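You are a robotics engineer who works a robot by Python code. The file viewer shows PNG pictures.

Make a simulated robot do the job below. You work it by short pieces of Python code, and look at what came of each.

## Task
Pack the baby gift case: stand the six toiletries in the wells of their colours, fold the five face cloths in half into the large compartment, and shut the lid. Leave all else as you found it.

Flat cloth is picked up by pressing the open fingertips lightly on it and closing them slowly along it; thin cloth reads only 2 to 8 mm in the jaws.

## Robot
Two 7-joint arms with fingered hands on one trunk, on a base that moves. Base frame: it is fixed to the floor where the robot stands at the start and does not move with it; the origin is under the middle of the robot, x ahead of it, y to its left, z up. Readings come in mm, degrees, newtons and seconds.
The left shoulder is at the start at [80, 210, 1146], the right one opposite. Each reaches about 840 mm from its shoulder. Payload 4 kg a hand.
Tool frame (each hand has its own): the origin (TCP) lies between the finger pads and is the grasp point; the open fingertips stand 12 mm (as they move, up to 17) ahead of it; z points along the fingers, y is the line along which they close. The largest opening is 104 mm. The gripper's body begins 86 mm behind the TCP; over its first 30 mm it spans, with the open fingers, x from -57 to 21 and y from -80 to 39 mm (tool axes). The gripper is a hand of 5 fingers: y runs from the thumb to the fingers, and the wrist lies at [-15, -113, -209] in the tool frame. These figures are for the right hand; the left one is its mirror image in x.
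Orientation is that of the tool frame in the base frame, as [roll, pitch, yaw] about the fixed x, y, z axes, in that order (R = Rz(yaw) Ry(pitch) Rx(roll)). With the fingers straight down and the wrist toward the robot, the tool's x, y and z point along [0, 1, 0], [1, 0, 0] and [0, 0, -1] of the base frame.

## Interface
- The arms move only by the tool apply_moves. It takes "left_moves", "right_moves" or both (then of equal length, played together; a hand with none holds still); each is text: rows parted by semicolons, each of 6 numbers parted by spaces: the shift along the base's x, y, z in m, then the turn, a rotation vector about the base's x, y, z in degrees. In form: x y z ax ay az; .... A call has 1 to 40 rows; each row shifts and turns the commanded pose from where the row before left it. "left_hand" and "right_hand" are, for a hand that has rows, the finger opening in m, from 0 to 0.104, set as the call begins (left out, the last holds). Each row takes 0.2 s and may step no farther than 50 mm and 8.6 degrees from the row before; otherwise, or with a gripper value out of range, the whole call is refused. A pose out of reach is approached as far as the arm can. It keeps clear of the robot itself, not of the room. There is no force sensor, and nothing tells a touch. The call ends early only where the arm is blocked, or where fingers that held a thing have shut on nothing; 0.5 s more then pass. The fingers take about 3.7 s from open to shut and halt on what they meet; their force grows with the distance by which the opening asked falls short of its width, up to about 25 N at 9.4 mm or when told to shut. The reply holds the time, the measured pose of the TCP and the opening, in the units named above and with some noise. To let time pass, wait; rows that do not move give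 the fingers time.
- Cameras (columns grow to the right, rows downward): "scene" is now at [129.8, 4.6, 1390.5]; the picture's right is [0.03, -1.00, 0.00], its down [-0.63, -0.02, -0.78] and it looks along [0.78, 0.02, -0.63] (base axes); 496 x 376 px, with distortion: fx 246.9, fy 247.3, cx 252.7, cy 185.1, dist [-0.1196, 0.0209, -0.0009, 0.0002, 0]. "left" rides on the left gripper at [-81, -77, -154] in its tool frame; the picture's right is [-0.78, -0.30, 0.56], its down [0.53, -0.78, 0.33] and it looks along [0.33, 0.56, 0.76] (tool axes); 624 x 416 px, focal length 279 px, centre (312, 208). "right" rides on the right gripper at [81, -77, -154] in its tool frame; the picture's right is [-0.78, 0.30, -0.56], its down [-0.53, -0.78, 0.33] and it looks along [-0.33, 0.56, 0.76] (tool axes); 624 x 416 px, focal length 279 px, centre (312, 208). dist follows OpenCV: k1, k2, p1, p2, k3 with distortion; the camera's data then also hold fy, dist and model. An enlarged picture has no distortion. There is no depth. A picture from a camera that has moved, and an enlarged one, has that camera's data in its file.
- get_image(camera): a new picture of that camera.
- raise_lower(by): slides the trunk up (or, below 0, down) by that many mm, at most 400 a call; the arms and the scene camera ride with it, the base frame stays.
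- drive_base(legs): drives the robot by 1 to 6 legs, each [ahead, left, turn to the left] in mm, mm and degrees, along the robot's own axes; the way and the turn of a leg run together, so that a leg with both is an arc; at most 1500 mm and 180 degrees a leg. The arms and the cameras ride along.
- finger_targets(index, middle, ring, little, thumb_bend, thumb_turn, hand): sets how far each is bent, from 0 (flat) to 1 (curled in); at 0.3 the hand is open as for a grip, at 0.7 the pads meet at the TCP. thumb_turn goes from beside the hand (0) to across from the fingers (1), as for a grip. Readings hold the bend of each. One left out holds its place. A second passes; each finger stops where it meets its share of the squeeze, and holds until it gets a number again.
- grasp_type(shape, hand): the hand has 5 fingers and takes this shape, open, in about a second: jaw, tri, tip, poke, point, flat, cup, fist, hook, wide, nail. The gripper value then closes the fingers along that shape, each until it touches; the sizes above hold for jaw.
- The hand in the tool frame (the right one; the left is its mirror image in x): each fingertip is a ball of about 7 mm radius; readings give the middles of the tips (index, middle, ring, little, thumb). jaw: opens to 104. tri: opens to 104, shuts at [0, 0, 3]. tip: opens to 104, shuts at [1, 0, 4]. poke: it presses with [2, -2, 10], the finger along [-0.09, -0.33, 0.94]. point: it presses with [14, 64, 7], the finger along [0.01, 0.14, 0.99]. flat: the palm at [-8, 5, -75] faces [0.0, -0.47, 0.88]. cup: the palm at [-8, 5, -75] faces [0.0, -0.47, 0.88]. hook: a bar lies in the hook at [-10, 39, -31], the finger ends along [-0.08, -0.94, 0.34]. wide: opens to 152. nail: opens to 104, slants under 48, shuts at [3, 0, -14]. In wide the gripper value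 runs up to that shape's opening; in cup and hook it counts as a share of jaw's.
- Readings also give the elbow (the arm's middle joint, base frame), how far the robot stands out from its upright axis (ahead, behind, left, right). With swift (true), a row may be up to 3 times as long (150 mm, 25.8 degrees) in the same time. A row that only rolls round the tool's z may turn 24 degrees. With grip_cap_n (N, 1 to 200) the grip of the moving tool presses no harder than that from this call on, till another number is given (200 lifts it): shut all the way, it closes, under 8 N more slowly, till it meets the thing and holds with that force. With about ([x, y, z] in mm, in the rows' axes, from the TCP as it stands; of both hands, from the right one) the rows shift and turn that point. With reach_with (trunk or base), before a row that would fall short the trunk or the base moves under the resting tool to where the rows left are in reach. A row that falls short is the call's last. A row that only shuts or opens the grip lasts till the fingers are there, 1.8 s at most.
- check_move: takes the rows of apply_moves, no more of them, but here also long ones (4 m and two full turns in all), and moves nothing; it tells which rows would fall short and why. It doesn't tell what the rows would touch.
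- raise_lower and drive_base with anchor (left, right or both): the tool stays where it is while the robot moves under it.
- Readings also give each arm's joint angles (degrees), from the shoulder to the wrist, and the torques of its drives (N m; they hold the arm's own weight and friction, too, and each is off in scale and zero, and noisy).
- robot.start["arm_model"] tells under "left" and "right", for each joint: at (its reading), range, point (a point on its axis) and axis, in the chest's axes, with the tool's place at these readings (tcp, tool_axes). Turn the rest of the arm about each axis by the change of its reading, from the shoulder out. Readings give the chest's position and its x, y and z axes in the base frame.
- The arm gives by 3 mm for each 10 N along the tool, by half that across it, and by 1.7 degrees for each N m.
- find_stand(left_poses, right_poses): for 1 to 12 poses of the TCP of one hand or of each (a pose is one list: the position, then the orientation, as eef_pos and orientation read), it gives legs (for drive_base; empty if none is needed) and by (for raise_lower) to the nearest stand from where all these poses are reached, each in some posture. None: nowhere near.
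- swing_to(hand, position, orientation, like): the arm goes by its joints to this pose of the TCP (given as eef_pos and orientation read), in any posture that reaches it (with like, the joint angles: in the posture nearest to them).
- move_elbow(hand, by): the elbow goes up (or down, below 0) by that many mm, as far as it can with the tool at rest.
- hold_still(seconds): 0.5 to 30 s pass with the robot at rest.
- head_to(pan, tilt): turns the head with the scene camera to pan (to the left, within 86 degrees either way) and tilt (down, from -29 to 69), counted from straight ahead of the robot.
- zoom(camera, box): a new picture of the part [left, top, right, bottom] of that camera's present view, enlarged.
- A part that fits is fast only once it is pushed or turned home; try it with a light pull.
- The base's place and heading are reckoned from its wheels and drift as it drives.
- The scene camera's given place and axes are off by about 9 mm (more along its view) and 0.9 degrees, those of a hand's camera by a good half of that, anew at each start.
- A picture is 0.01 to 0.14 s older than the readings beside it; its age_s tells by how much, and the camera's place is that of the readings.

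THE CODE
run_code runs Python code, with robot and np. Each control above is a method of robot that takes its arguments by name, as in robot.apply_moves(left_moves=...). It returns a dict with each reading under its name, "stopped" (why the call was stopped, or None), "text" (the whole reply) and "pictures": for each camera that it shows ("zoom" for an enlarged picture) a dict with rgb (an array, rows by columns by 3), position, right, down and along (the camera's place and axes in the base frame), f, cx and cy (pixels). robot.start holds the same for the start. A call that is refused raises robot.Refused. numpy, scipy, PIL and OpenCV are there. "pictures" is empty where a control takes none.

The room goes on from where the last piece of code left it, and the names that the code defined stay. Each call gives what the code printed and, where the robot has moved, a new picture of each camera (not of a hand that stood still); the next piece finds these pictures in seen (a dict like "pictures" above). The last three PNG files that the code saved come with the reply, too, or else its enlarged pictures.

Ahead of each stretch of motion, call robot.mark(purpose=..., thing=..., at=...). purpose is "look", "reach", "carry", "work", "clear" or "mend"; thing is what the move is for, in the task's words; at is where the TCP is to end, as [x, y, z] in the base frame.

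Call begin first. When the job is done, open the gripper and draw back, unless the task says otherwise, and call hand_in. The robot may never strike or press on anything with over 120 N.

Request:
begin()

```text
The code runs in /workdir/runs/start0.
t: 0.0
left_eef_pos: [486.5, 339.5, 1219.2]
left_orientation: [180.0, 0.0, 90.0]
left_width: 103.7
left_shape: jaw
left_bend: [0.3, 0.3, 0.3, 0.3, 0.3, 0.97]
left_fingertips: [[-6.0, 57.9, 3.1], [10.5, 59.9, 3.6], [28.4, 59.5, -0.4], [42.8, 57.1, -19.5], [0.6, -59.5, 1.5]]
left_joint angles: [52.9, 98.4, -31.2, 81.2, 69.6, -115.4, 18.4]
left_joint torques: [0.81, 10.77, 5.16, -0.33, -0.25, 1.02, 0.12]
left_elbow: [252.0, 455.0, 1173.0]
right_eef_pos: [577.6, -112.4, 1198.5]
right_orientation: [-179.9, 0.1, 90.0]
right_width: 103.7
right_shape: jaw
right_bend: [0.3, 0.3, 0.3, 0.3, 0.3, 0.97]
right_fingertips: [[5.7, 57.3, 2.7], [-10.8, 58.7, 4.0], [-28.4, 59.4, 0.2], [-43.3, 57.2, -19.3], [-0.1, -59.0, 1.8]]
right_joint angles: [-42.6, 103.0, 47.5, 69.7, -69.9, -100.7, -22.5]
right_joint torques: [0.04, 13.92, -3.18, 1.03, 0.42, 0.46, 0.01]
right_elbow: [287.0, 1.0, 1200.0]
trunk travel left (down, up): [-521.0, 319.0]
robot x, y, heading: [2.7, 0.9, 0.2]
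stands out: [650.0, 270.0, 530.0, 300.0]
chest position: [3.3, 1.6, 1145.8]
chest axes: [[1.0, 0.0, -0.0029], [0.0, 1.0, -0.0014], [0.0029, 0.0014, 1.0]]
head pan, tilt: [1.6, 38.8]
at 0 s; pictures: scene, right, left
```

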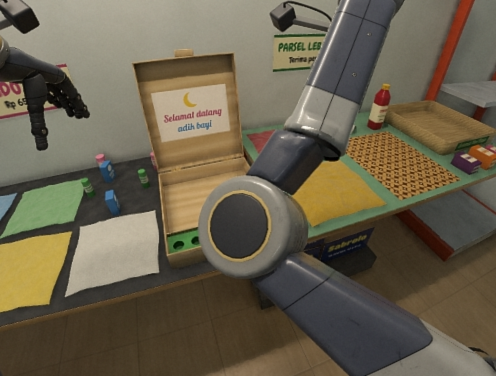

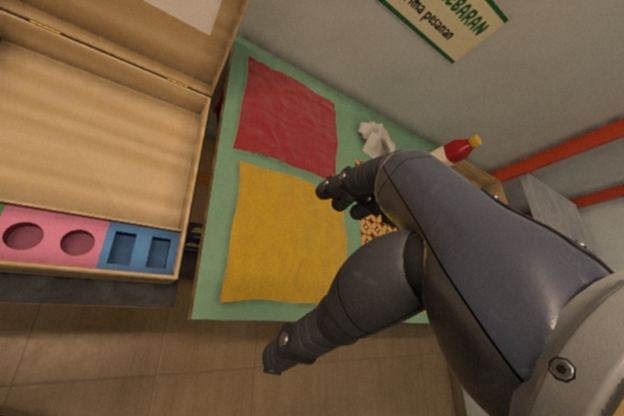

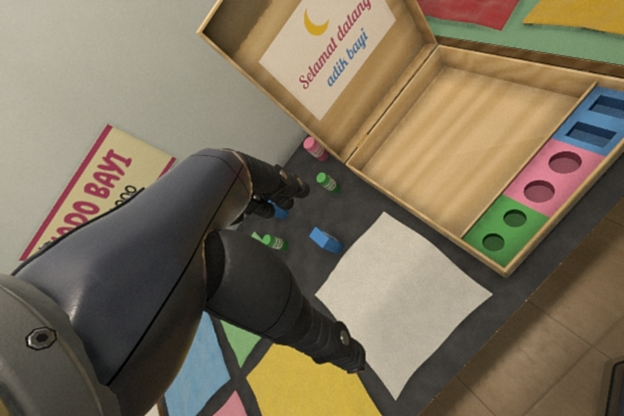

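```python
import json
from PIL import Image
print(robot.start.keys())
for k,v in robot.start['pictures'].items():
    print(k,{a:(b if a!='rgb' else b.shape) for a,b in v.items()})
print(json.dumps(robot.start['arm_model']))
print(robot.start['text'])
r=robot.zoom(camera='scene',box=[0,130,200,330])
print(r['text'])
print({a:(b if a!='rgb' else b.shape) for a,b in r['pictures']['zoom'].items()})
r=robot.zoom(camera='left',box=[200,100,420,260])
r=robot.zoom(camera='left',box=[400,40,624,290])
```

```text
dict_keys(['stopped', 'text', 't', 'left_eef_pos', 'left_orientation', 'left_width', 'left_shape', 'left_bend', 'left_fingertips', 'left_joint angles', 'left_joint torques', 'left_elbow', 'right_eef_pos', 'right_orientation', 'right_width', 'right_shape', 'right_bend', 'right_fingertips', 'right_joint angles', 'right_joint torques', 'right_elbow', 'trunk travel left (down, up)', 'robot x, y, heading', 'stands out', 'chest position', 'chest axes', 'head pan, tilt', 'pictures', 'arm_model'])
scene {'position': array([ 129.8,    4.6, 1390.5]), 'right': array([ 0.0277, -0.9996,  0.0013]), 'down': array([-0.6282, -0.0184, -0.7778]), 'along': array([ 0.7775,  0.0207, -0.6285]), 'f': 246.9, 'cx': 252.7, 'cy': 185.1, 'fy': 247.3, 'dist': array([-0.1196,  0.0209, -0.0009,  0.0002,  0.    ]), 'model': 'radial', 'age_s': 0.113, 'rgb': (376, 496, 3)}
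right {'position': array([ 501.1,  -32.3, 1353. ]), 'right': array([ 0.2958, -0.775 ,  0.5585]), 'down': array([-0.7769, -0.5354, -0.3315]), 'along': array([ 0.5558, -0.3358, -0.7604]), 'f': 279.1, 'cx': 312.0, 'cy': 208.0, 'age_s': 0.109, 'rgb': (416, 624, 3)}
left {'position': array([ 408.7,  258.8, 1374.2]), 'right': array([-0.295 , -0.7765, -0.5568]), 'down': array([-0.7768,  0.5342, -0.3333]), 'along': array([ 0.5563,  0.3342, -0.7608]), 'f': 279.1, 'cx': 312.0, 'cy': 208.0, 'age_s': 0.115, 'rgb': (416, 624, 3)}
{"left": {"at": [52.93, 98.39, -31.16, 81.16, 69.65, -115.36, 18.36], "range": [[-107.0, 107.0], [-66.0, 124.0], [-147.0, 147.0], [2.0, 147.0], [-164.0, 164.0], [-115.0, 115.0], [-172.0, 172.0]], "point": [[76.5, 208.3, 70.6], [76.7, 208.4, 0.6], [130.4, 279.4, 14.0], [248.8, 453.4, 28.3], [278.7, 409.0, 110.5], [364.9, 350.5, 285.9], [407.3, 350.7, 230.2]], "axis": [[-0.0029, -0.0014, 1.0], [0.7979, -0.6028, 0.0014], [-0.596, -0.7891, -0.1487], [0.7297, -0.4549, -0.5105], [-0.4228, 0.2867, -0.8597], [-0.2501, -0.9487, -0.1934], [-0.6061, -0.0024, 0.7954]], "slides": [false, false, false, false, false, false, false], "tcp": [479.5, 336.1, 77.2], "tool_axes": [[-0.0005, 1.0, 0.0026], [1.0, 0.0005, 0.0053], [0.0053, 0.0026, -1.0]]}, "right": {"at": [-42.61, 103.0, 47.52, 69.68, -69.87, -100.66, -22.52], "range": [[-107.0, 107.0], [-66.0, 124.0], [-147.0, 147.0], [2.0, 147.0], [-164.0, 164.0], [-115.0, 115.0], [-172.0, 172.0]], "point": [[76.5, -211.7, 70.0], [76.7, -211.6, 0.0], [141.2, -152.3, 20.5], [284.0, -0.9, 55.3], [331.8, -53.9, 122.4], [456.3, -130.9, 264.5], [498.7, -130.9, 208.8]], "axis": [[0.0029, 0.0014, -1.0], [0.677, -0.736, 0.0009], [0.7164, 0.6594, 0.228], [0.5814, -0.3836, -0.7175], [0.6104, -0.3774, 0.6964], [-0.305, -0.9234, -0.2331], [0.6055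, 0.0009, -0.7959]], "slides": [false, false, false, false, false, false, false], "tcp": [570.7, -115.7, 55.8], "tool_axes": [[0.0002, 1.0, 0.0012], [1.0, -0.0002, 0.0046], [0.0046, 0.0012, -1.0]]}}
t: 0.0
left_eef_pos: [486.5, 339.5, 1219.2]
left_orientation: [180.0, 0.0, 90.0]
left_width: 103.7
left_shape: jaw
left_bend: [0.3, 0.3, 0.3, 0.3, 0.3, 0.97]
left_fingertips: [[-6.0, 57.9, 3.1], [10.5, 59.9, 3.6], [28.4, 59.5, -0.4], [42.8, 57.1, -19.5], [0.6, -59.5, 1.5]]
left_joint angles: [52.9, 98.4, -31.2, 81.2, 69.6, -115.4, 18.4]
left_joint torques: [0.81, 10.77, 5.16, -0.33, -0.25, 1.02, 0.12]
left_elbow: [252.0, 455.0, 1173.0]
right_eef_pos: [577.6, -112.4, 1198.5]
right_orientation: [-179.9, 0.1, 90.0]
right_width: 103.7
right_shape: jaw
right_bend: [0.3, 0.3, 0.3, 0.3, 0.3, 0.97]
right_fingertips: [[5.7, 57.3, 2.7], [-10.8, 58.7, 4.0], [-28.4, 59.4, 0.2], [-43.3, 57.2, -19.3], [-0.1, -59.0, 1.8]]
right_joint angles: [-42.6, 103.0, 47.5, 69.7, -69.9, -100.7, -22.5]
right_joint torques: [0.04, 13.92, -3.18, 1.03, 0.42, 0.46, 0.01]
right_elbow: [287.0, 1.0, 1200.0]
trunk travel left (down, up): [-521.0, 319.0]
robot x, y, heading: [2.7, 0.9, 0.2]
stands out: [650.0, 270.0, 530.0, 300.0]
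chest position: [3.3, 1.6, 1145.8]
chest axes: [[1.0, 0.0, -0.0029], [0.0, 1.0, -0.0014], [0.0029, 0.0014, 1.0]]
head pan, tilt: [1.6, 38.8]
1.60 times; it has an f, cx and cy of its own
{'position': array([ 129.8,    4.6, 1390.5]), 'right': array([ 0.0277, -0.9996,  0.0013]), 'down': array([-0.6282, -0.0184, -0.7778]), 'along': array([ 0.7775,  0.0207, -0.6285]), 'f': 394.8, 'cx': 489.3, 'cy': 100.3, 'age_s': 0.113, 'rgb': (375, 496, 3)}
at 0 s; pictures: 002_zoom.png, 003_zoom.png, 004_zoom.png
```

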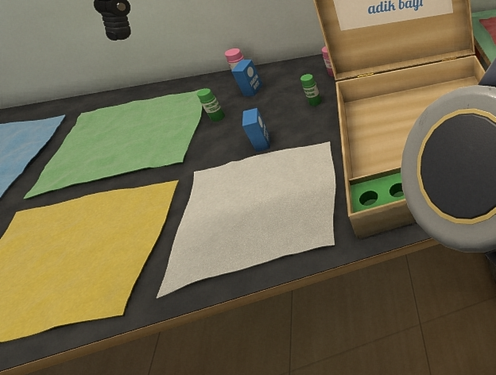

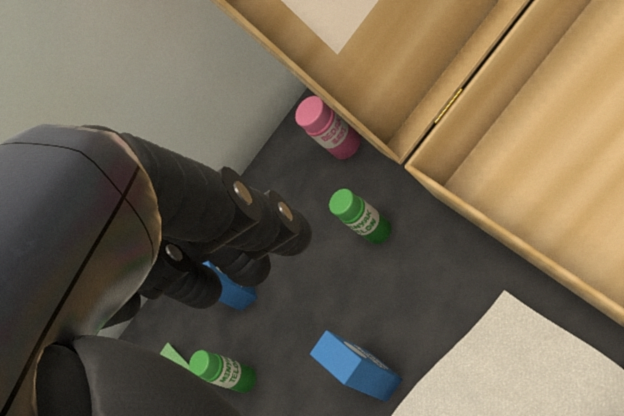

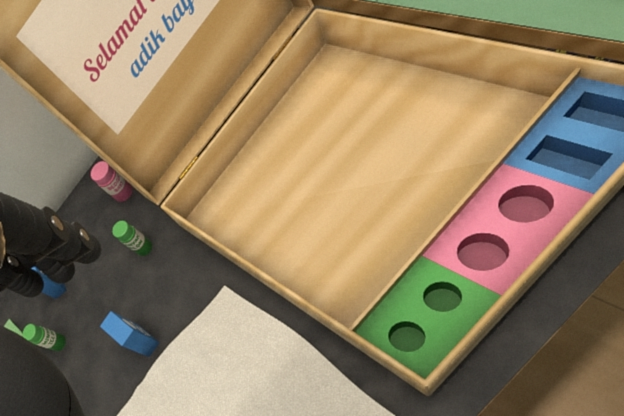

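```python
import cv2, os
from scipy.spatial.transform import Rotation as Rot
np.set_printoptions(precision=1,suppress=True,linewidth=150)
def ray(p,u,v):
    if 'dist' in p and p.get('dist') is not None:
        K=np.array([[p['f'],0,p['cx']],[0,p.get('fy',p['f']),p['cy']],[0,0,1.]])
        x,y=cv2.undistortPointsIter(np.array([[[u,v]]],float),K,np.array(p['dist'],float),None,None,(3,50,1e-9))[0,0]
    else:
        x,y=(u-p['cx'])/p['f'],(v-p['cy'])/p['f']
    d=x*np.array(p['right'])+y*np.array(p['down'])+np.array(p['along'])
    return np.array(p['position'],float),d/np.linalg.norm(d)
def onz(p,u,v,z):
    o,d=ray(p,u,v); return o+d*(z-o[2])/d[2]
def proj(p,X):
    X=np.atleast_2d(np.array(X,float))-p['position']
    c=np.stack([X@p['right'],X@p['down'],X@p['along']],1)
    x,y=c[:,0]/c[:,2],c[:,1]/c[:,2]
    if p.get('dist') is not None:
        k1,k2,p1,p2,k3=p['dist']; r2=x*x+y*y; k=1+k1*r2+k2*r2**2+k3*r2**3
        x,y=x*k+2*p1*x*y+p2*(r2+2*x*x),y*k+p1*(r2+2*y*y)+2*p2*x*y
    return np.stack([x*p['f']+p['cx'],y*p.get('fy',p['f'])+p['cy']],1)
def tri(*obs):
    A=np.zeros((3,3));b=np.zeros(3);rs=[]
    for p,u,v in obs:
        o,d=ray(p,u,v);M=np.eye(3)-np.outer(d,d);A+=M;b+=M@o;rs.append((o,M))
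    X=np.linalg.solve(A,b)
    return X,[round(float(np.linalg.norm(M@(X-o))),1) for o,M in rs]
def Z(cam,box):
    return robot.zoom(camera=cam,box=[int(b) for b in box])['pictures']['zoom']
def save(p,name,s=1):
    im=Image.fromarray(p['rgb'] if isinstance(p,dict) else p)
    if s!=1: im=im.resize((int(im.width*s),int(im.height*s)),Image.BICUBIC)
    im.save(name)
S0=robot.start['pictures']
zs1=Z('scene',[0,130,200,330]); zl1=Z('left',[200,100,420,260]); zl2=Z('left',[400,40,624,290])
zl3=Z('left',[470,60,624,220]); zr1=Z('right',[0,160,210,300]); zr2=Z('right',[0,0,260,170]); zs2=Z('scene',[110,30,270,180])
robot.mark(purpose='look',thing='face cloths and toiletries on the table',at=[486,339,1219])
r=robot.head_to(pan=40,tilt=42)
print(r['text'])
save(zl3,'a.png');save(zr1,'b.png');save(zs2,'c.png')
```

```text
t: 1.4
left_eef_pos: [486.4, 339.7, 1219.3]
left_orientation: [-179.9, 0.1, 90.0]
left_width: 103.7
left_shape: jaw
left_bend: [0.3, 0.3, 0.3, 0.3, 0.3, 0.97]
left_fingertips: [[-6.0, 57.9, 3.1], [10.5, 59.9, 3.6], [28.4, 59.5, -0.4], [42.8, 57.1, -19.5], [0.6, -59.5, 1.5]]
left_joint angles: [52.9, 98.4, -31.1, 81.1, 69.7, -115.4, 18.3]
left_joint torques: [0.71, 10.68, 5.34, -0.33, -0.25, 1.01, 0.06]
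left_elbow: [252.0, 455.0, 1173.0]
right_eef_pos: [577.5, -112.4, 1198.4]
right_orientation: [-179.9, 0.1, 90.0]
right_width: 103.7
right_shape: jaw
right_bend: [0.3, 0.3, 0.3, 0.3, 0.3, 0.97]
right_fingertips: [[5.7, 57.3, 2.7], [-10.8, 58.7, 4.0], [-28.4, 59.4, 0.2], [-43.3, 57.2, -19.3], [-0.1, -59.0, 1.8]]
right_joint angles: [-42.6, 103.0, 47.5, 69.6, -69.9, -100.7, -22.5]
right_joint torques: [0.02, 13.96, -3.17, 0.95, 0.39, 0.46, 0.01]
right_elbow: [287.0, 1.0, 1200.0]
trunk travel left (down, up): [-521.0, 319.0]
robot x, y, heading: [2.7, 0.9, 0.2]
stands out: [650.0, 270.0, 530.0, 300.0]
chest position: [3.2, 1.6, 1145.8]
chest axes: [[1.0, 0.0, -0.0028], [0.0, 1.0, -0.0014], [0.0028, 0.0014, 1.0]]
head pan, tilt: [40.0, 42.1]
at 1 s; pictures: scene, a.png, b.png, c.png
```

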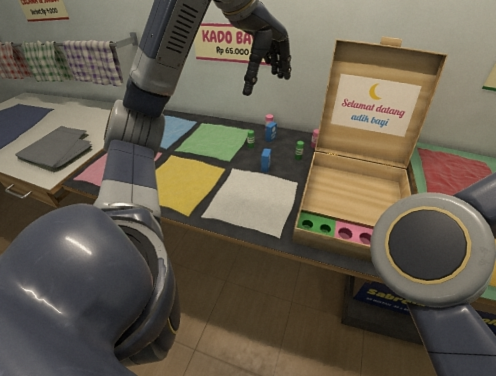

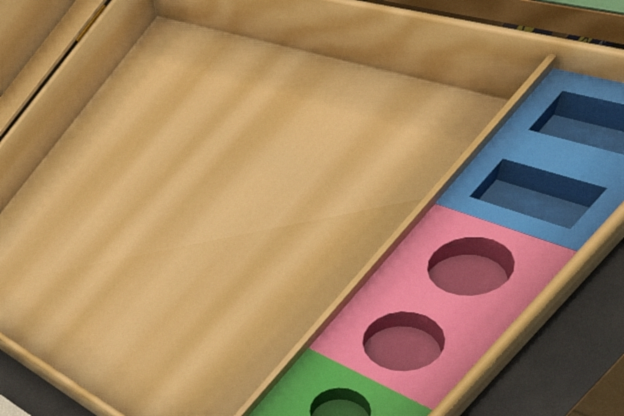

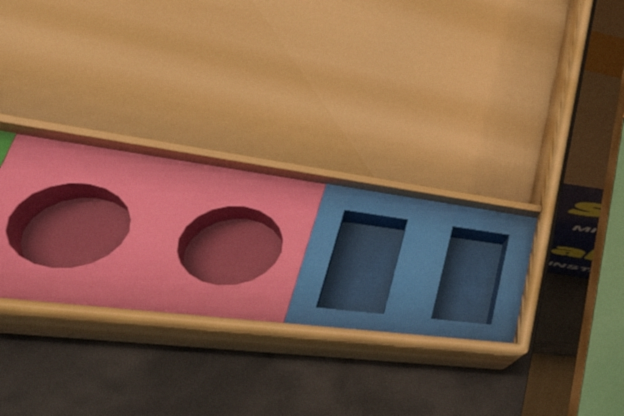

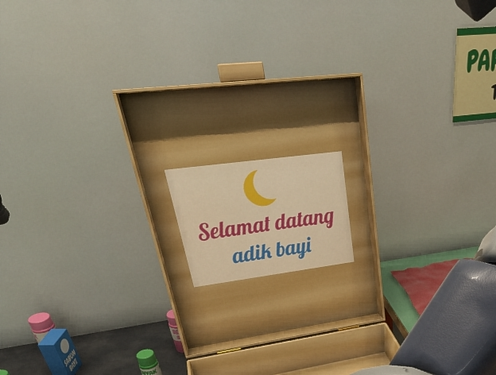

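```python
S1=seen['scene']
zs3=Z('scene',[230,100,330,185]); zs4=Z('scene',[60,100,310,250]); zs5=Z('scene',[280,130,430,260])
save(zs3,'a.png',1.5);save(zs4,'b.png',2);save(zs5,'c.png',1.5)
print(zs3['rgb'].shape,zs4['rgb'].shape,zs5['rgb'].shape)
```

```text
(375, 496, 3) (375, 496, 3) (375, 496, 3)
at 1 s; pictures: a.png, b.png, c.png
```

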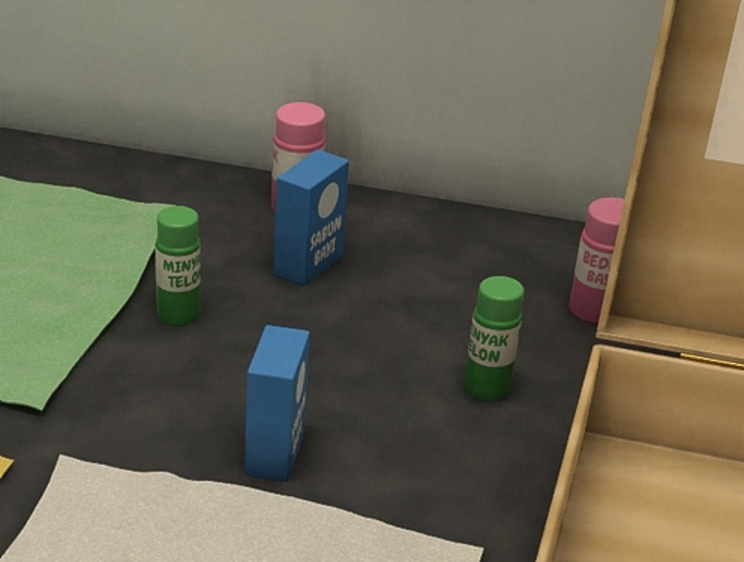

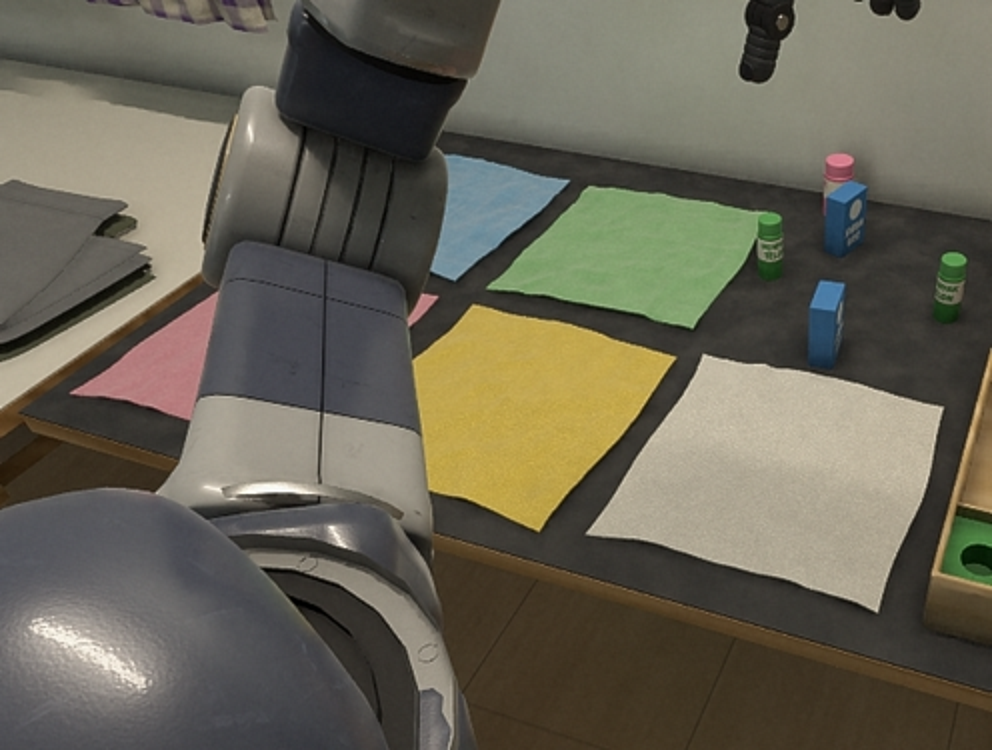

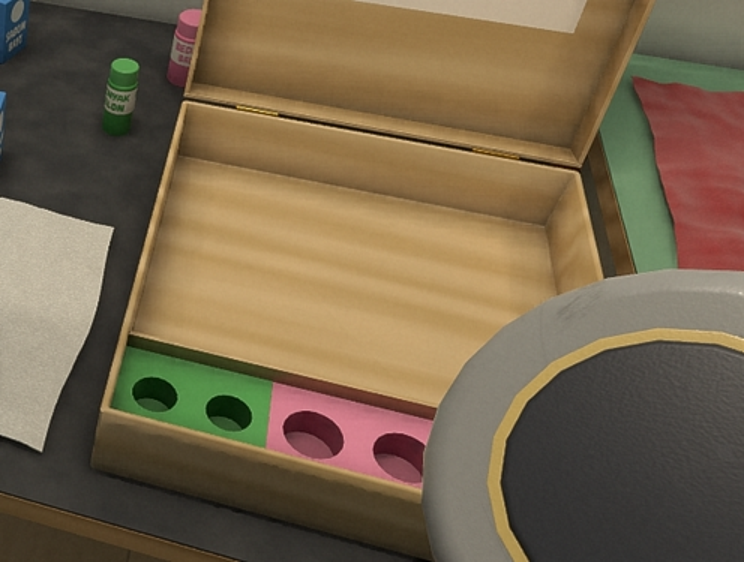

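```python
T={}
def t(name,*obs):
    X,e=tri(*obs);T[name]=X;print(name,X,e)
t('white_FR',(zl2,224,287),(zs5,113/1.5,227/1.5))
t('white_NR',(S0['left'],493,294),(zs5,43/1.5,451/1.5))
t('white_NL',(S0['left'],396,400),(zs4,586/2,535/2))
t('case_NL_top',(zl2,428,390),(zs5,102/1.5,409/1.5))
t('case_FL_top',(zl2,162,208),(zs5,184/1.5,101/1.5))
t('case_FR_top',(zl2,316,9),(zs5,580/1.5,170/1.5),(S0['right'],211,97))
t('pinkL',(zl3,404,341),(zr1,68,225),(zs5,313/1.5,435/1.5))
t('pinkL2',(zl3,404,341),(zr1,68,225))
t('pinkR',(zl3,471,266),(zr1,230,246))
t('greenL',(zl2,406,336),(zs5,154/1.5,394/1.5))
t('greenR',(zl2,442,297),(zs5,229/1.5,413/1.5))
t('b1_FL',(zl3,504,159),(zr1,344,210))
t('b1_FR',(zl3,470,196),(zr1,408,219))
t('b1_FLb',(zl3,470,196),(zr1,344,210))
t('b1_FRb',(zl3,504,159),(zr1,408,219))
t('b1_NR',(zl3,607,188),(zr1,385,316))
t('b1_NL',(zl3,573,229),(zr1,317,308))
t('floor_FR',(zl3,157,16),(zs5,547/1.5,226/1.5))
t('G1top',(zl1,341,202),(zs3,500/1.5,287/1.5))
t('G2top',(zl1,200,362),(zs3,178/1.5,216/1.5))
t('P1top',(zl1,309,111),(zs3,610/1.5,208/1.5))
t('lidTL',(S0['left'],197,32),(zs2,112,90))
t('B1top',(zl1,335,358),(zs3,279/1.5,352/1.5))
```

```text
white_FR [692.1 348.5 820.3] [3.0, 3.0]
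white_NR [463.3 259.5 823.3] [3.4, 3.4]
white_NL [374.8 487.2 816.5] [3.2, 3.2]
case_NL_top [473.9 228.9 884.1] [2.1, 2.1]
case_FL_top [810.7 359.3 882.9] [2.6, 2.6]
case_FR_top [935.4  61.2 878.5] [2.1, 4.8, 3.5]
pinkL [563.5 118.9 858.1] [3.4, 1.9, 4.7]
pinkL2 [563.7 116.5 860.9] [0.9, 0.9]
pinkR [583.8  64.5 860.6] [1.3, 1.3]
greenL [526.  215.8 860.1] [4.0, 4.0]
greenR [543.1 170.2 860.8] [3.4, 3.4]
b1_FL [611.7  31.5 902.9] [2.1, 2.1]
b1_FR [643.8  15.4 809.8] [0.2, 0.2]
b1_FLb [621.2  37.2 860.9] [1.4, 1.4]
b1_FRb [631.3  11.2 860.3] [1.1, 1.1]
b1_NR [585.5  -7.4 859.2] [1.9, 1.9]
b1_NL [574.9  18.8 860.4] [0.9, 0.9]
floor_FR [925.9  65.2 825.5] [2.9, 2.9]
G1top [817.  424.8 890.4] [3.6, 3.6]
G2top [764.2 620.7 885.3] [3.5, 3.5]
P1top [927.5 415.7 896.8] [4.8, 4.8]
lidTL [ 903.1  393.7 1236.7] [1.5, 1.5]
B1top [688.2 485.1 886.5] [2.7, 2.7]
at 1 s; pictures: none, as the robot has not moved
```

```python
TH=np.radians(21.7)
def Rz(a): return Rot.from_euler('z',a,degrees=True).as_matrix()
RT=Rz(21.7)
def uv(X): return RT.T@np.array(X,float)
def xy(U): return RT@np.array(U,float)
for k in T: print(k,uv(T[k]))
print('---')
ZT=820
for n,(p,u,v) in dict(edge1=(zs4,435/2,535/2),edge2=(zs4,990/2,682/2),edgeL=(zs4,21/2,413/2),back1=(zs4,445/2,133/2),back2=(zs4,990/2,220/2),
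  yNR=(zs4,540/2,531/2),yFR=(zs4,677/2,357/2),yFL=(zs4,473/2,305/2),gNL=(zs4,488/2,288/2),gNR=(zs4,694/2,327/2),gFL=(zs4,586/2,187/2),gFR=(zs4,765/2,210/2),
  bFR=(zs4,570/2,181/2),bNR=(zs4,453/2,279/2),pFR=(zs4,438/2,296/2),pNL=(zs4,70/2,393/2),wFL=(zs4,704/2,354/2),wFR=(zs4,943/2,407/2),wNR=(zs4,878/2,611/2),wNL=(zs4,586/2,535/2),
  edgeL1=(S0['left'],410,415),edgeL2=(S0['left'],623,190),edgeR=(S0['right'],175,307),edgeR2=(S0['right'],0,302),wall=(zl1,305,88),wall2=(zl1,240,168)).items():
    print(n,uv(onz(p,u,v,ZT)))
print('P2',uv(onz(zs3,300/1.5,113/1.5,897)),'B2',uv(onz(zs3,313/1.5,168/1.5,886)))
save(Z('scene',[200,200,496,376]),'a.png',1.5)
```

```text
white_FR [771.9  67.9 820.3]
white_NR [526.4  69.8 823.3]
white_NL [528.4 314.1 816.5]
case_NL_top [525.   37.4 884.1]
case_FL_top [886.1  34.1 882.9]
case_FR_top [ 891.8 -289.   878.5]
pinkL [567.5 -97.9 858.1]
pinkL2 [ 566.8 -100.2  860.9]
pinkR [ 566.2 -155.9  860.6]
greenL [568.5   6.  860.1]
greenR [567.5 -42.6 860.8]
b1_FL [ 580.1 -196.9  902.9]
b1_FR [ 603.8 -223.7  809.8]
b1_FLb [ 591.  -195.1  860.9]
b1_FRb [ 590.8 -223.   860.3]
b1_NR [ 541.3 -223.4  859.2]
b1_NL [ 541.1 -195.1  860.4]
floor_FR [ 884.4 -281.7  825.5]
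G1top [916.2  92.6 890.4]
G2top [939.6 294.2 885.3]
P1top [1015.4   43.3  896.8]
lidTL [ 984.6   31.9 1236.7]
B1top [818.8 196.3 886.5]
---
edge1 [487.7 431.7 820. ]
edge2 [494.4 -14.4 820. ]
edgeL [493.9 882.5 820. ]
back1 [1126.3  844.3  820. ]
back2 [1126.8   79.5  820. ]
yNR [518.1 353.1 820. ]
yFR [762. 336. 820.]
yFL [775.9 578.1 820. ]
gNL [808.9 580.  820. ]
gNR [813.5 338.8 820. ]
gFL [1047.5  583.2  820. ]
gFR [1064.1  346.5  820. ]
bFR [1055.4  610.3  820. ]
bNR [812.1 626.4 820. ]
pFR [778.6 623.3 820. ]
pNL [530.1 863.7 820. ]
wFL [774.9 312.2 820. ]
wFR [770.8  70.4 820. ]
wNR [528.1  74.  820. ]
wNL [526.  315.7 820. ]
edgeL1 [500.6 306.2 820. ]
edgeL2 [ 495.4 -166.7  820. ]
edgeR [ 486.8 -300.8  820. ]
edgeR2 [487.7 -94.6 820. ]
wall [1135.2   11.5  820. ]
wall2 [1142.1  130.4  820. ]
P2 [1071.7  257.4  897. ] B2 [1022.6  234.8  886. ]
at 1 s; pictures: a.png
```

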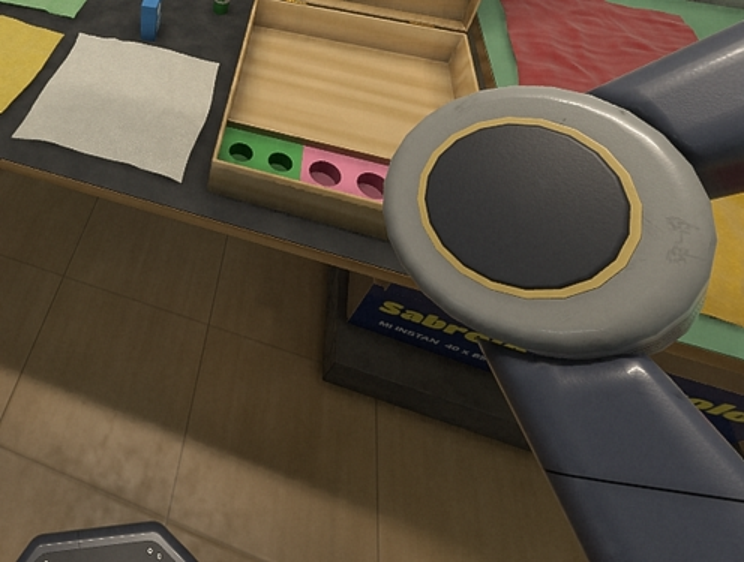

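```python
zz=Z('scene',[200,200,496,376])
for n,(u,v,z) in dict(palNL=(323,380,0),palNR=(530,452,0),palFL=(330,265,0),base1=(155,521,300),base2=(40,533,300),base1b=(155,521,200),base1c=(155,521,400)).items():
    X=onz(zz,u/1.5,v/1.5,z);print(n,X,uv(X))
AM=robot.start['arm_model']
def rodr(a,th):
    K=np.array([[0,-a[2],a[1]],[a[2],0,-a[0]],[-a[1],a[0],0]]);return np.eye(3)+np.sin(th)*K+(1-np.cos(th))*K@K
ARM={h:dict(at=np.array(AM[h]['at']),rng=np.array(AM[h]['range']),pt=np.array(AM[h]['point']),ax=np.array(AM[h]['axis'])/np.linalg.norm(AM[h]['axis'],axis=1)[:,None],tcp=np.array(AM[h]['tcp']),R=Rot.from_matrix(np.array(AM[h]['tool_axes']).T).as_matrix()) for h in('left','right')}
def fk(h,q):
    A=ARM[h];R=np.eye(3);t=np.zeros(3);P=[];W=[]
    for i in range(7):
        P.append(R@A['pt'][i]+t);W.append(R@A['ax'][i])
        Ri=rodr(A['ax'][i],np.radians(q[i]-A['at'][i]))
        t=t+R@(A['pt'][i]-Ri@A['pt'][i]);R=R@Ri
    return R@A['tcp']+t,R@A['R'],np.array(P),np.array(W)
def ik(h,p,R,q0,it=80,cen=0.0):
    A=ARM[h];q=np.array(q0,float);lo,hi=A['rng'][:,0]+2,A['rng'][:,1]-2
    for k in range(it):
        pp,RR,P,W=fk(h,q)
        e=np.r_[p-pp,200*Rot.from_matrix(R@RR.T).as_rotvec()]
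        J=np.vstack([np.cross(W,pp-P).T,200*W.T])
        if np.linalg.norm(e)<0.3 and (cen==0 or k>25):break
        Jp=J.T@np.linalg.inv(J@J.T+100*np.eye(6))
        dq=np.degrees(Jp@e)
        if cen and k<25:
            x=(q-(lo+hi)/2)/((hi-lo)/2); dq+=(np.eye(7)-np.linalg.pinv(J)@J)@(-cen*x**3)
        m=np.abs(dq).max()
        if m>12:dq*=12/m
        q=np.clip(q+dq,lo,hi)
    return q,np.linalg.norm(e),P
R0=np.array([[0,1,0],[1,0,0],[0,0,-1.]])
def ori(yaw=0,pitch=0,roll=0):
    # table axes; pitch>0: fingers lean forward; roll>0: fingers lean to the left
    return Rz(yaw)@Rot.from_euler('x',roll,degrees=True).as_matrix()@Rot.from_euler('y',-pitch,degrees=True).as_matrix()@R0
print(fk('left',ARM['left']['at'])[:2]); print(ori(0,30,0)[:,2],ori(0,0,20)[:,2])
def test(h,base,zc,poses,hd=0):
    q=ARM[h]['at'].copy()
    for n,p,R in poses:
        pc=Rz(-hd)@(np.array(p)-np.array([base[0],base[1],zc]))
        q2,e,P=ik(h,pc,Rz(-hd)@R,q,cen=10)
        print('  ',n,'err %.0f'%e,q2.round(0),'elb',(Rz(hd)@P[3]+[base[0],base[1],zc]).round(0),'wr',(Rz(hd)@P[5]+[base[0],base[1],zc]).round(0))
poses=[('B1',(819,196,875),ori(0,20)),('G1',(916,93,880),ori(-20,20)),('G2',(940,294,880),ori(0,20)),('B2',(1022,235,875),ori(-40,20)),('P2',(1071,257,885),ori(0,20)),('P1',(1015,43,885),ori(-50,20)),
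('wG',(567,6,890),ori(0,20)),('wP',(567,-156,890),ori(-40,20)),('wB',(567,-260,890),ori(-90,20)),('wB',(567,-260,890),ori(0,20))]
for base,zc in [((250,-50),1146),((250,-50),1250),((280,-100),1250)]:
    print(base,zc);test('left',base,zc,poses)
```

```text
palNL [736.8 -26.3   0. ] [ 674.9 -296.9    0. ]
palNR [ 892.1 -430.1    0. ] [ 669.9 -729.4    0. ]
palFL [1020.8   81.4    0. ] [ 978.6 -301.8    0. ]
base1 [241.  109.8 300. ] [264.5  12.9 300. ]
base2 [114.8 238.  300. ] [194.6 178.7 300. ]
base1b [253.5 114.2 200. ] [277.8  12.4 200. ]
base1c [228.5 105.4 400. ] [251.2  13.4 400. ]
(array([479.5, 336.1,  77.2]), array([[-0.,  1.,  0.],
       [ 1.,  0.,  0.],
       [ 0.,  0., -1.]]))
[ 0.5  0.  -0.9] [ 0.   0.3 -0.9]
(250, -50) 1146
   B1 err 0 [ 54.  28. -57. 104.  15. -62.  13.] elb [392. 276. 877.] wr [ 641.  211. 1033.]
   G1 err 0 [ 34.  48. -55.  78.  36. -49.   4.] elb [498. 292. 939.] wr [ 754.  168. 1038.]
   G2 err 0 [ 44.  50. -47.  69.  35. -48.   1.] elb [476. 324. 945.] wr [ 762.  309. 1038.]
   B2 err 118 [ 18.  83. -19.   4.  79. -58. -86.] elb [ 607.  255. 1098.] wr [ 897.  335. 1108.]
   P2 err 0 [ 17.  73. -40.  18.  48. -30. -11.] elb [ 593.  254. 1044.] wr [ 893.  272. 1043.]
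   P1 err 0 [  5.  76. -24.   9.  77. -55. -72.] elb [ 612.  191. 1056.] wr [ 912.  189. 1043.]
   wG err 0 [  39.   31. -120.  137.  -33. -112.   71.] elb [444. 274. 895.] wr [ 389.   21. 1048.]
   wP err 0 [ 17.  38. -95. 125.  -5. -81.  53.] elb [501. 232. 913.] wr [ 440.  -30. 1048.]
   wB err 0 [  4.  45. -69.  98.  58. -55. -15.] elb [532. 190. 929.] wr [ 582.  -82. 1048.]
   wB err 2 [ -38.   76.  -95.   84.   27. -113.  115.] elb [ 568.   -5. 1075.] wr [ 389. -245. 1048.]
(250, -50) 1250
   B1 err 0 [ 56.  15. -56.  93.  11. -44.   2.] elb [350. 222. 958.] wr [ 641.  211. 1033.]
   G1 err 0 [ 33.  40. -57.  67.  35. -34.  -3.] elb [ 473.  272. 1014.] wr [ 754.  168. 1038.]
   G2 err 0 [ 43.  43. -49.  57.  36. -32.  -6.] elb [ 461.  304. 1024.] wr [ 762.  309. 1038.]
   B2 err 211 [  16.   80.  -19.    4.   91.  -53. -105.] elb [ 605.  245. 1179.] wr [ 897.  316. 1164.]
   P2 err 122 [ 10.  73. -25.   4.  73. -15. -53.] elb [ 605.  213. 1150.] wr [ 900.  245. 1104.]
   P1 err 157 [  1.  75. -20.   4.  89. -48. -95.] elb [ 615.  167. 1165.] wr [ 914.  155. 1136.]
   wG err 0 [  49.   38. -142.  123.  -35.  -99.   94.] elb [ 446.  315. 1023.] wr [ 389.   21. 1048.]
   wP err 0 [  37.   30. -119.  113.  -20.  -61.   59.] elb [442. 266. 995.] wr [ 440.  -30. 1048.]
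   wB err 0 [  6.  31. -71.  88.  57. -46. -33.] elb [475. 193. 991.] wr [ 582.  -82. 1048.]
   wB err 0 [ -40.   48.  -78.   74.   -8. -106.  104.] elb [ 508.   31. 1047.] wr [ 389. -245. 1048.]
(280, -100) 1250
   B1 err 0 [ 61.   8. -46.  96.  23. -47. -19.] elb [360. 142. 952.] wr [ 641.  211. 1033.]
   G1 err 0 [ 43.  34. -56.  74.  41. -39. -16.] elb [462. 229. 996.] wr [ 754.  168. 1038.]
   G2 err 0 [ 50.  41. -46.  60.  44. -36. -20.] elb [ 466.  259. 1015.] wr [ 762.  309. 1038.]
   B2 err 183 [  22.   78.  -19.    4.   89.  -58. -106.] elb [ 623.  223. 1172.] wr [ 906.  322. 1149.]
   P2 err 0 [ 18.  67. -30.   5.  70. -20. -47.] elb [ 610.  203. 1120.] wr [ 893.  272. 1043.]
   P1 err 1 [  9.  68. -21.   4.  83. -53. -89.] elb [ 623.  158. 1120.] wr [ 912.  189. 1043.]
   wG err 55 [  33.   57. -145.  129.  -24. -111.  123.] elb [ 569.  259. 1100.] wr [ 410.    7. 1063.]
   wP err 0 [  46.   40. -136.  121.  -26.  -63.   71.] elb [ 489.  266. 1032.] wr [ 440.  -30. 1048.]
   wB err 0 [ 23.  16. -75.  99.  51. -57. -42.] elb [421. 157. 961.] wr [ 582.  -82. 1048.]
   wB err 0 [ -33.   40.  -81.   87.  -16. -112.  102.] elb [ 526.   21. 1018.] wr [ 389. -245. 1048.]
at 1 s; pictures: 018_zoom.png
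```

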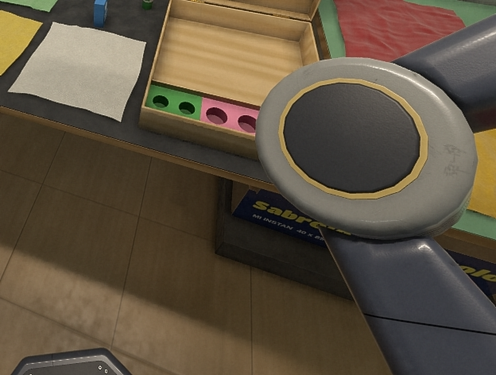

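```python
za=Z('scene',[250,108,292,144]); zb=Z('scene',[245,140,287,176]); zc=Z('left',[280,205,370,265])
save(za,'a.png',1.5);save(zb,'b.png',1.5);save(zc,'c.png',1)
for n,pts in dict(B2=[(277,181),(303,188),(349,160),(322,152)],B1=[(249,374),(293,378),(310,331),(264,326)]).items():
    P=np.array([uv(onz(zs3,u/1.5,v/1.5,886)) for u,v in pts]);print(n,P.round(0).tolist())
```

```text
B2 [[999.0, 252.0, 886.0], [996.0, 234.0, 886.0], [1040.0, 216.0, 886.0], [1045.0, 235.0, 886.0]]
B1 [[794.0, 209.0, 886.0], [798.0, 185.0, 886.0], [844.0, 188.0, 886.0], [841.0, 214.0, 886.0]]
at 1 s; pictures: a.png, b.png, c.png
```

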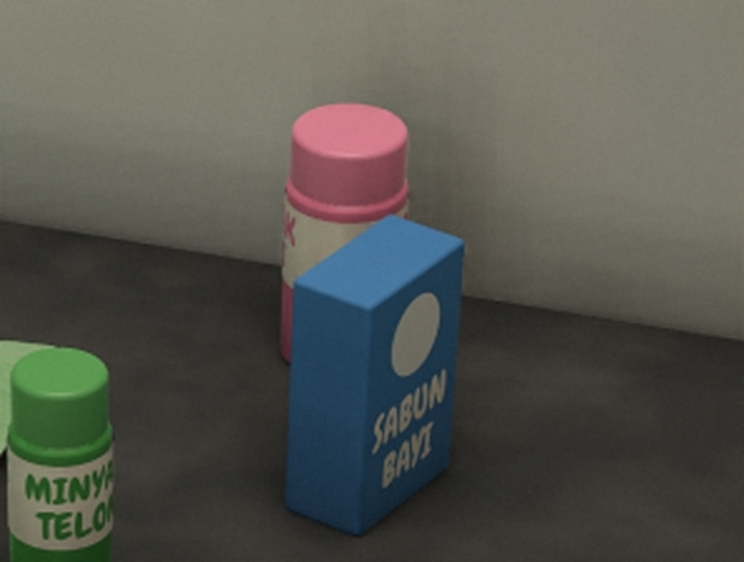

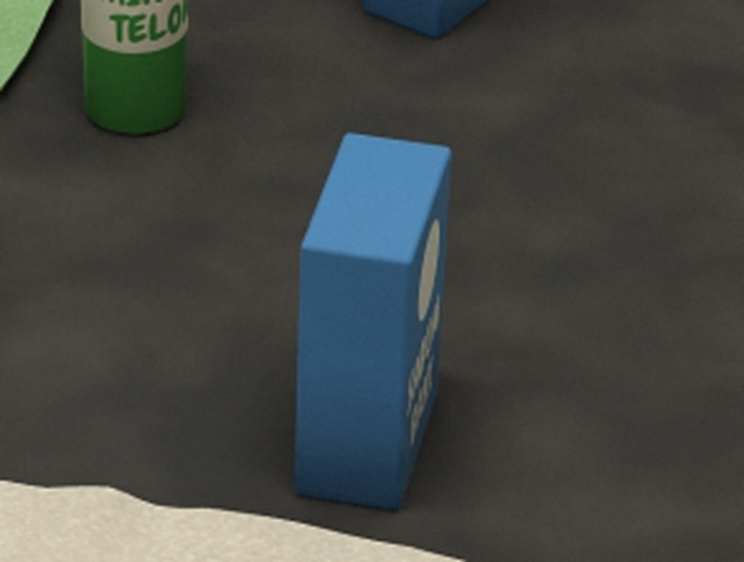

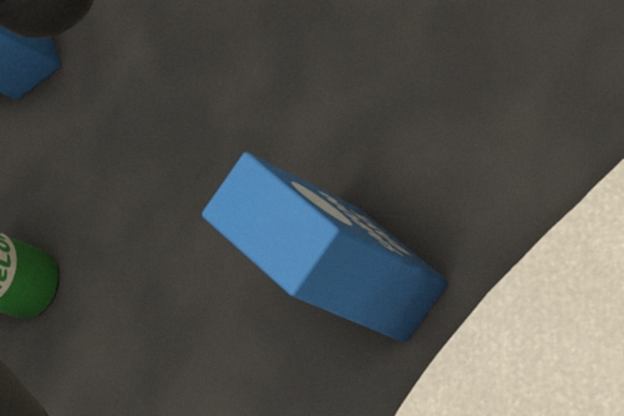

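```python
import itertools,time
poses=[('B1',(819,197,877),ori(-85,0,20)),('wB2',(567,-260,895),ori(-90,0,20)),('B2',(1020,234,877),ori(-112,0,20)),('B2up',(1020,234,960),ori(-112,0,20)),('wB1',(567,-209,895),ori(-90,0,20)),
('P2',(1071,257,885),ori(-45,5,15)),('wP2',(567,-156,895),ori(-80,5,15)),('P1',(1015,43,885),ori(-60,5,15)),('P1up',(1015,80,960),ori(-60,5,15)),('G1',(916,93,880),ori(-55,5,15)),('G2',(940,294,880),ori(-45,5,15)),('wG',(567,6,895),ori(-70,5,15)),('wGup',(567,6,970),ori(-70,5,15))]
res=[];t0=time.time()
for bu,bv,hd,zc in itertools.product([250,290],[-40,30,100],[-21.7,-40],[1146,1220]):
    q=np.array([30,50,-50,70,40,-50,0.]);worst=0;w=None;minel=9999
    for n,p,R in poses:
        pc=Rz(-hd)@(np.array(p)-np.array([bu,bv,zc]))
        q,e,P=ik('left',pc,Rz(-hd)@R,q,cen=10,it=45)
        A=ARM['left'];x=np.abs((q-A['rng'].mean(1))/(np.ptp(A['rng'],axis=1)/2)).max()+e/50
        if x>worst:worst,w=x,n
        minel=min(minel,P[3][2]+zc)
    res.append((round(worst,2),w,bu,bv,hd,zc,round(minel)))
for r in sorted(res)[:10]:print(r)
print(time.time()-t0)
b=sorted(res)[0];test('left',b[2:4],b[5],poses,b[4])
```

```text
(np.float64(0.92), 'B2', 290, 100, -21.7, 1220, 934)
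(np.float64(0.93), 'wGup', 290, 100, -21.7, 1146, 869)
(np.float64(1.77), 'B2', 250, 100, -40, 1220, 922)
(np.float64(1.77), 'wGup', 250, 100, -40, 1146, 872)
(np.float64(1.94), 'wGup', 290, 100, -40, 1220, 922)
(np.float64(2.07), 'wGup', 290, 100, -40, 1146, 862)
(np.float64(2.09), 'wGup', 290, 30, -21.7, 1146, 882)
(np.float64(3.21), 'wG', 250, 30, -40, 1146, 849)
(np.float64(3.38), 'B2', 290, -40, -40, 1220, 931)
(np.float64(3.54), 'B2', 290, -40, -21.7, 1146, 851)
1.9285082817077637
   B1 err 0 [ 75.  23. -57. 102.  52. -85. -76.] elb [491. 361. 941.] wr [ 752.  305. 1079.]
   wB2 err 0 [-18.  59. -79.  79.  25. -68.  23.] elb [ 649.  118. 1065.] wr [ 510. -147. 1097.]
   B2 err 0 [  34.   73.  -37.    8.   77.  -85. -132.] elb [ 712.  335. 1118.] wr [1009.  361. 1079.]
   B2up err 0 [  38.   76.  -39.   22.   79.  -92. -120.] elb [ 710.  358. 1132.] wr [1009.  361. 1162.]
   wB1 err 0 [ -8.  56. -83.  92.  23. -72.  25.] elb [ 663.  159. 1051.] wr [ 510.  -96. 1097.]
   P2 err 0 [ 45.  57. -45.  46.  55. -53. -49.] elb [ 658.  375. 1047.] wr [ 952.  324. 1081.]
   wP2 err 0 [  4.  48. -88. 105.  14. -75.  33.] elb [ 656.  218. 1018.] wr [ 508.  -33. 1091.]
   P1 err 0 [ 29.  56. -54.  55.  51. -51. -35.] elb [ 676.  314. 1043.] wr [ 917.  138. 1081.]
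   P1up err 0 [ 36.  61. -52.  63.  55. -62. -34.] elb [ 684.  342. 1066.] wr [ 917.  175. 1156.]
   G1 err 0 [ 49.  40. -63.  87.  36. -61. -22.] elb [594. 367. 984.] wr [ 810.  179. 1076.]
   G2 err 0 [ 67.  35. -46.  84.  44. -68. -48.] elb [542. 388. 967.] wr [ 821.  361. 1076.]
   wG err 0 [  44.   46. -123.  133.   -2.  -81.   43.] elb [ 640.  367. 1022.] wr [ 487.  117. 1091.]
   wGup err 0 [  28.   61. -102.  140.   19.  -94.   51.] elb [ 700.  311. 1079.] wr [ 487.  117. 1166.]
at 1 s; pictures: none, as the robot has not moved
```

```python
from scipy.spatial.transform import Slerp
LAST=dict(robot.start)
def upd(r):
    global LAST
    for k,v in r.items():
        if k!='pictures': LAST[k]=v
    return r
def pose(h):
    return np.array(LAST[h+'_eef_pos'],float),Rot.from_euler('xyz',LAST[h+'_orientation'],degrees=True).as_matrix()
def upose(h):
    p,R=pose(h);return uv(p),RT.T@R
def dense(wps,blend):
    # wps: list of (p,R); rounds the corners; returns dense positions, rotations
    n=len(wps);P=[np.array(w[0],float) for w in wps];Q=Rot.from_matrix([w[1] for w in wps]);sl=Slerp(range(n),Q)
    L=[max(np.linalg.norm(P[i+1]-P[i]),1e-6) for i in range(n-1)]
    lin=lambda s:(P[min(int(s),n-2)]+(P[min(int(s),n-2)+1]-P[min(int(s),n-2)])*(s-min(int(s),n-2)))
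    S=np.linspace(0,n-1,100*(n-1)+1);out=np.array([lin(s) for s in S])
    for i in range(1,n-1):
        b=blend[i-1] if hasattr(blend,'__len__') else blend
        if b<=0: continue
        a0=min(0.5,b/L[i-1]);a1=min(0.5,b/L[i]);A=lin(i-a0);B=lin(i+a1)
        for k,s in enumerate(S):
            if i-a0<s<i+a1:
                t=0.5*(s-(i-a0))/a0 if s<i else 0.5+0.5*(s-i)/a1
                out[k]=(1-t)**2*A+2*t*(1-t)*P[i]+t*t*B
    return out,sl(S)
def plan(paths,v=42,w=7.5,blend=40,acc=14,vend=None):
    D={h:dense(p,blend) for h,p in paths.items()}
    ds=0
    for h,(P,Q) in D.items():
        d=np.maximum(np.linalg.norm(np.diff(P,axis=0),axis=1),np.degrees((Q[1:]*Q[:-1].inv()).magnitude())*v/w);ds=np.maximum(ds,d)
    s=np.r_[0,np.cumsum(ds+1e-9)];Ltot=s[-1]
    N=1
    while True:
        st=np.minimum(np.minimum(acc*np.arange(1,N+1),(vend or acc)*np.arange(N,0,-1)),v)
        if st.sum()>=Ltot:break
        N+=1
    ss=np.r_[0,np.cumsum(st)]*Ltot/st.sum();rows={}
    for h,(P,Q) in D.items():
        idx=np.clip(np.interp(ss,s,np.arange(len(s))),0,len(s)-1)
        PP=np.stack([np.interp(idx,np.arange(len(s)),P[:,j]) for j in range(3)],1);QQ=Slerp(np.arange(len(s)),Q)(idx)
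        rows[h]=np.c_[np.diff(PP,axis=0)/1000,np.degrees((QQ[1:]*QQ[:-1].inv()).as_rotvec())]
    return rows
def txt(r): return '; '.join(' '.join('%.5f'%x for x in row) for row in r)
CMD={}
def mk(left,right,sync=True,**kw):
    paths={}
    for h,wp in(('left',left),('right',right)):
        if wp is None: continue
        st=pose(h) if (sync or h not in CMD) else CMD[h]
        paths[h]=[st]+[(xy(p),RT@R) for p,R in wp]
    return paths,plan(paths,**kw)
def chk(left=None,right=None,**kw):
    paths,rows=mk(left,right,**kw)
    r=robot.check_move(**{h+'_moves':txt(x) for h,x in rows.items()});print(len(next(iter(rows.values()))),'rows:',r['text'])
def show(hs=('left','right')):
    for h in hs:
        p,R=upose(h);print(h,'uvz',p,'z',R[:,2].round(2).tolist(),'y',R[:,1].round(2).tolist(),'w',LAST[h+'_width'],'q',np.round(LAST[h+'_joint angles']).tolist(),'elb',uv(LAST[h+'_elbow']).round(0))
def go(left=None,right=None,lw=None,rw=None,cap=None,extra=0,opts={},quiet=False,**kw):
    paths,rows=mk(left,right,**kw)
    a={h+'_moves':txt(np.vstack([x,np.zeros((extra,6))])) for h,x in rows.items()}
    if lw is not None:a['left_hand']=lw/1000
    if rw is not None:a['right_hand']=rw/1000
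    if cap is not None:a['grip_cap_n']=cap
    r=upd(robot.apply_moves(**a,**opts))
    for h in paths:CMD[h]=paths[h][-1]
    if r['stopped']:print('STOPPED',r['stopped'])
    if not quiet:show(list(paths))
    return r
def mark(p,thing,U): robot.mark(purpose=p,thing=thing,at=[float(x) for x in xy(U).round(0)])
parkR=(uv([330,-400,1030]),RT.T@ori(0,20,0))
chk(right=[parkR])
```

```text
12 rows: every row is in reach
right fingertips at the last pose, as now bent (base frame): [[384.0, -396.0, 1047.0], [385.0, -413.0, 1047.0], [384.0, -430.0, 1050.0], [375.0, -445.0, 1068.0], [274.0, -402.0, 1008.0]]
at 1 s; pictures: scene
```

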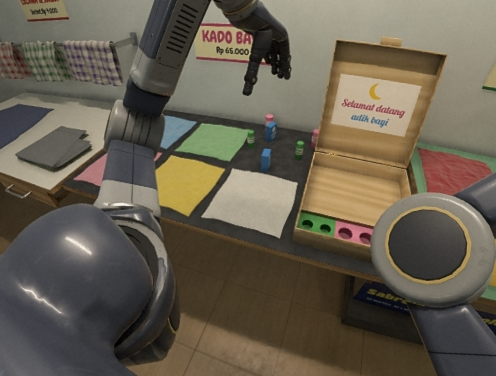

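```python
mark('clear','right arm out of the way of the gift case',parkR[0])
go(right=[parkR])
r=upd(robot.raise_lower(by=70));print(r['text'])
```

```text
right uvz [ 156.7 -495.  1030.1] z [0.32, -0.13, -0.94] y [0.87, -0.35, 0.34] w 103.7 q [5.0, 112.0, 88.0, 129.0, -65.0, -116.0, -127.0] elb [ 253. -332. 1260.]
t: 6.4
left_eef_pos: [486.6, 339.1, 1289.0]
left_orientation: [-179.9, 0.0, 90.0]
left_width: 103.7
left_shape: jaw
left_bend: [0.3, 0.3, 0.3, 0.3, 0.3, 0.97]
left_fingertips: [[-6.0, 57.9, 3.1], [10.5, 59.9, 3.6], [28.4, 59.5, -0.4], [42.8, 57.1, -19.5], [0.6, -59.5, 1.5]]
left_joint angles: [52.9, 98.2, -31.2, 81.1, 69.6, -115.3, 18.2]
left_joint torques: [0.38, 11.09, 5.6, -0.62, -0.22, 0.89, 0.0]
left_elbow: [252.0, 455.0, 1242.0]
right_eef_pos: [328.8, -402.1, 1099.1]
right_orientation: [159.9, 0.0, 89.8]
right_width: 103.7
right_shape: jaw
right_bend: [0.3, 0.3, 0.3, 0.3, 0.3, 0.97]
right_fingertips: [[5.7, 57.3, 2.7], [-10.8, 58.7, 4.0], [-28.4, 59.4, 0.2], [-43.3, 57.2, -19.3], [-0.1, -59.0, 1.8]]
right_joint angles: [5.3, 112.6, 88.8, 129.2, -65.2, -115.3, -127.2]
right_joint torques: [-0.28, 9.71, -2.5, -0.91, 0.83, -1.22, 0.07]
right_elbow: [358.0, -216.0, 1332.0]
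trunk travel left (down, up): [-591.0, 249.0]
robot x, y, heading: [2.7, 0.9, 0.2]
stands out: [560.0, 270.0, 530.0, 470.0]
chest position: [3.0, 0.5, 1216.4]
chest axes: [[1.0, 0.0, -0.0025], [0.0, 1.0, -0.0004], [0.0025, 0.0004, 1.0]]
head pan, tilt: [40.0, 42.1]
at 6 s; pictures: scene, right, left
```

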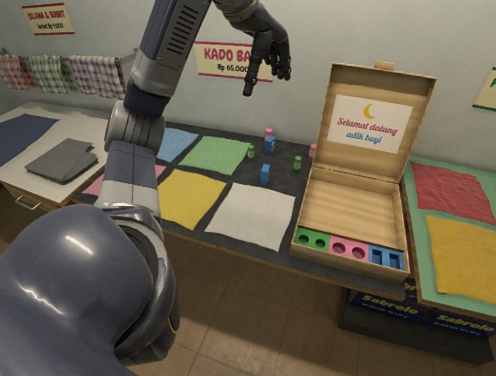

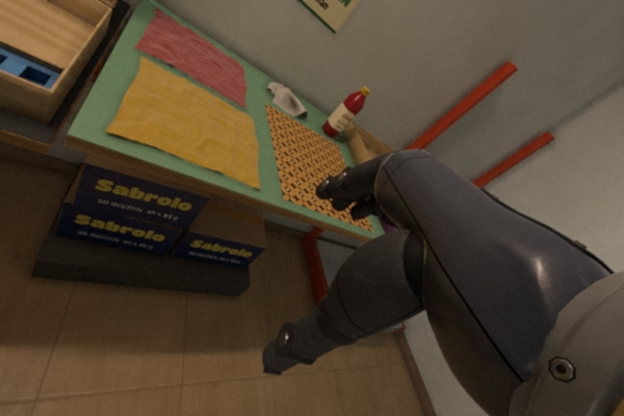

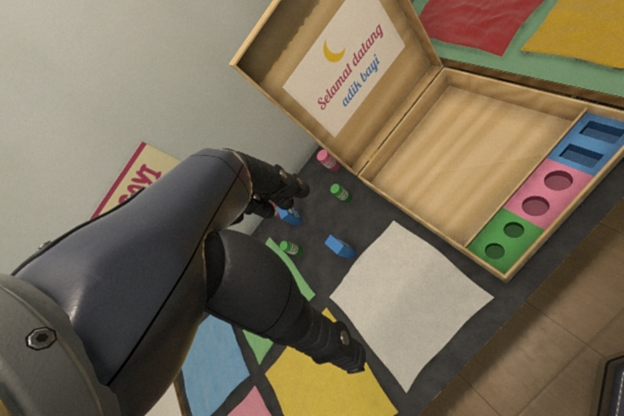

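```python
S2=dict(seen)
z2a=Z('scene',[280,190,420,290]); z2b=Z('left',[460,100,624,290])
tgt=xy([275,100,0]);print(tgt)
mark('reach','the six toiletries (step up to the table)',uv(pose('left')[0]+tgt))
r=upd(robot.drive_base(legs=[[float(tgt[0]-2.7),float(tgt[1]-0.9),0]]));print(r['text'])
r=upd(robot.head_to(pan=22,tilt=52))
```

```text
[218.5 194.6   0. ]
t: 9.0
left_eef_pos: [702.2, 529.3, 1289.2]
left_orientation: [-179.9, 0.1, 90.1]
left_width: 103.7
left_shape: jaw
left_bend: [0.3, 0.3, 0.3, 0.3, 0.3, 0.97]
left_fingertips: [[-6.0, 57.9, 3.1], [10.5, 59.9, 3.6], [28.4, 59.5, -0.4], [42.8, 57.1, -19.5], [0.6, -59.5, 1.5]]
left_joint angles: [52.9, 98.2, -31.1, 81.1, 69.6, -115.4, 18.3]
left_joint torques: [1.14, 11.39, 5.82, -0.03, -0.18, 0.89, 0.12]
left_elbow: [468.0, 645.0, 1242.0]
right_eef_pos: [545.4, -211.2, 1100.0]
right_orientation: [159.9, 0.0, 90.0]
right_width: 103.7
right_shape: jaw
right_bend: [0.3, 0.3, 0.3, 0.3, 0.3, 0.97]
right_fingertips: [[5.7, 57.3, 2.7], [-10.8, 58.7, 4.0], [-28.4, 59.4, 0.2], [-43.3, 57.2, -19.3], [-0.1, -59.0, 1.8]]
right_joint angles: [5.2, 112.8, 88.5, 129.2, -65.5, -115.5, -127.3]
right_joint torques: [0.52, 9.51, -2.45, -0.44, 0.83, -1.24, -0.02]
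right_elbow: [574.0, -25.0, 1332.0]
trunk travel left (down, up): [-591.0, 249.0]
robot x, y, heading: [213.8, 190.1, 0.3]
stands out: [560.0, 270.0, 530.0, 470.0]
chest position: [219.5, 190.3, 1216.4]
chest axes: [[1.0, 0.0016, -0.0028], [-0.0016, 1.0, -0.0006], [0.0028, 0.0006, 1.0]]
head pan, tilt: [40.0, 42.1]
at 10 s; pictures: scene, right, left, 027_zoom.png, 028_zoom.png
```

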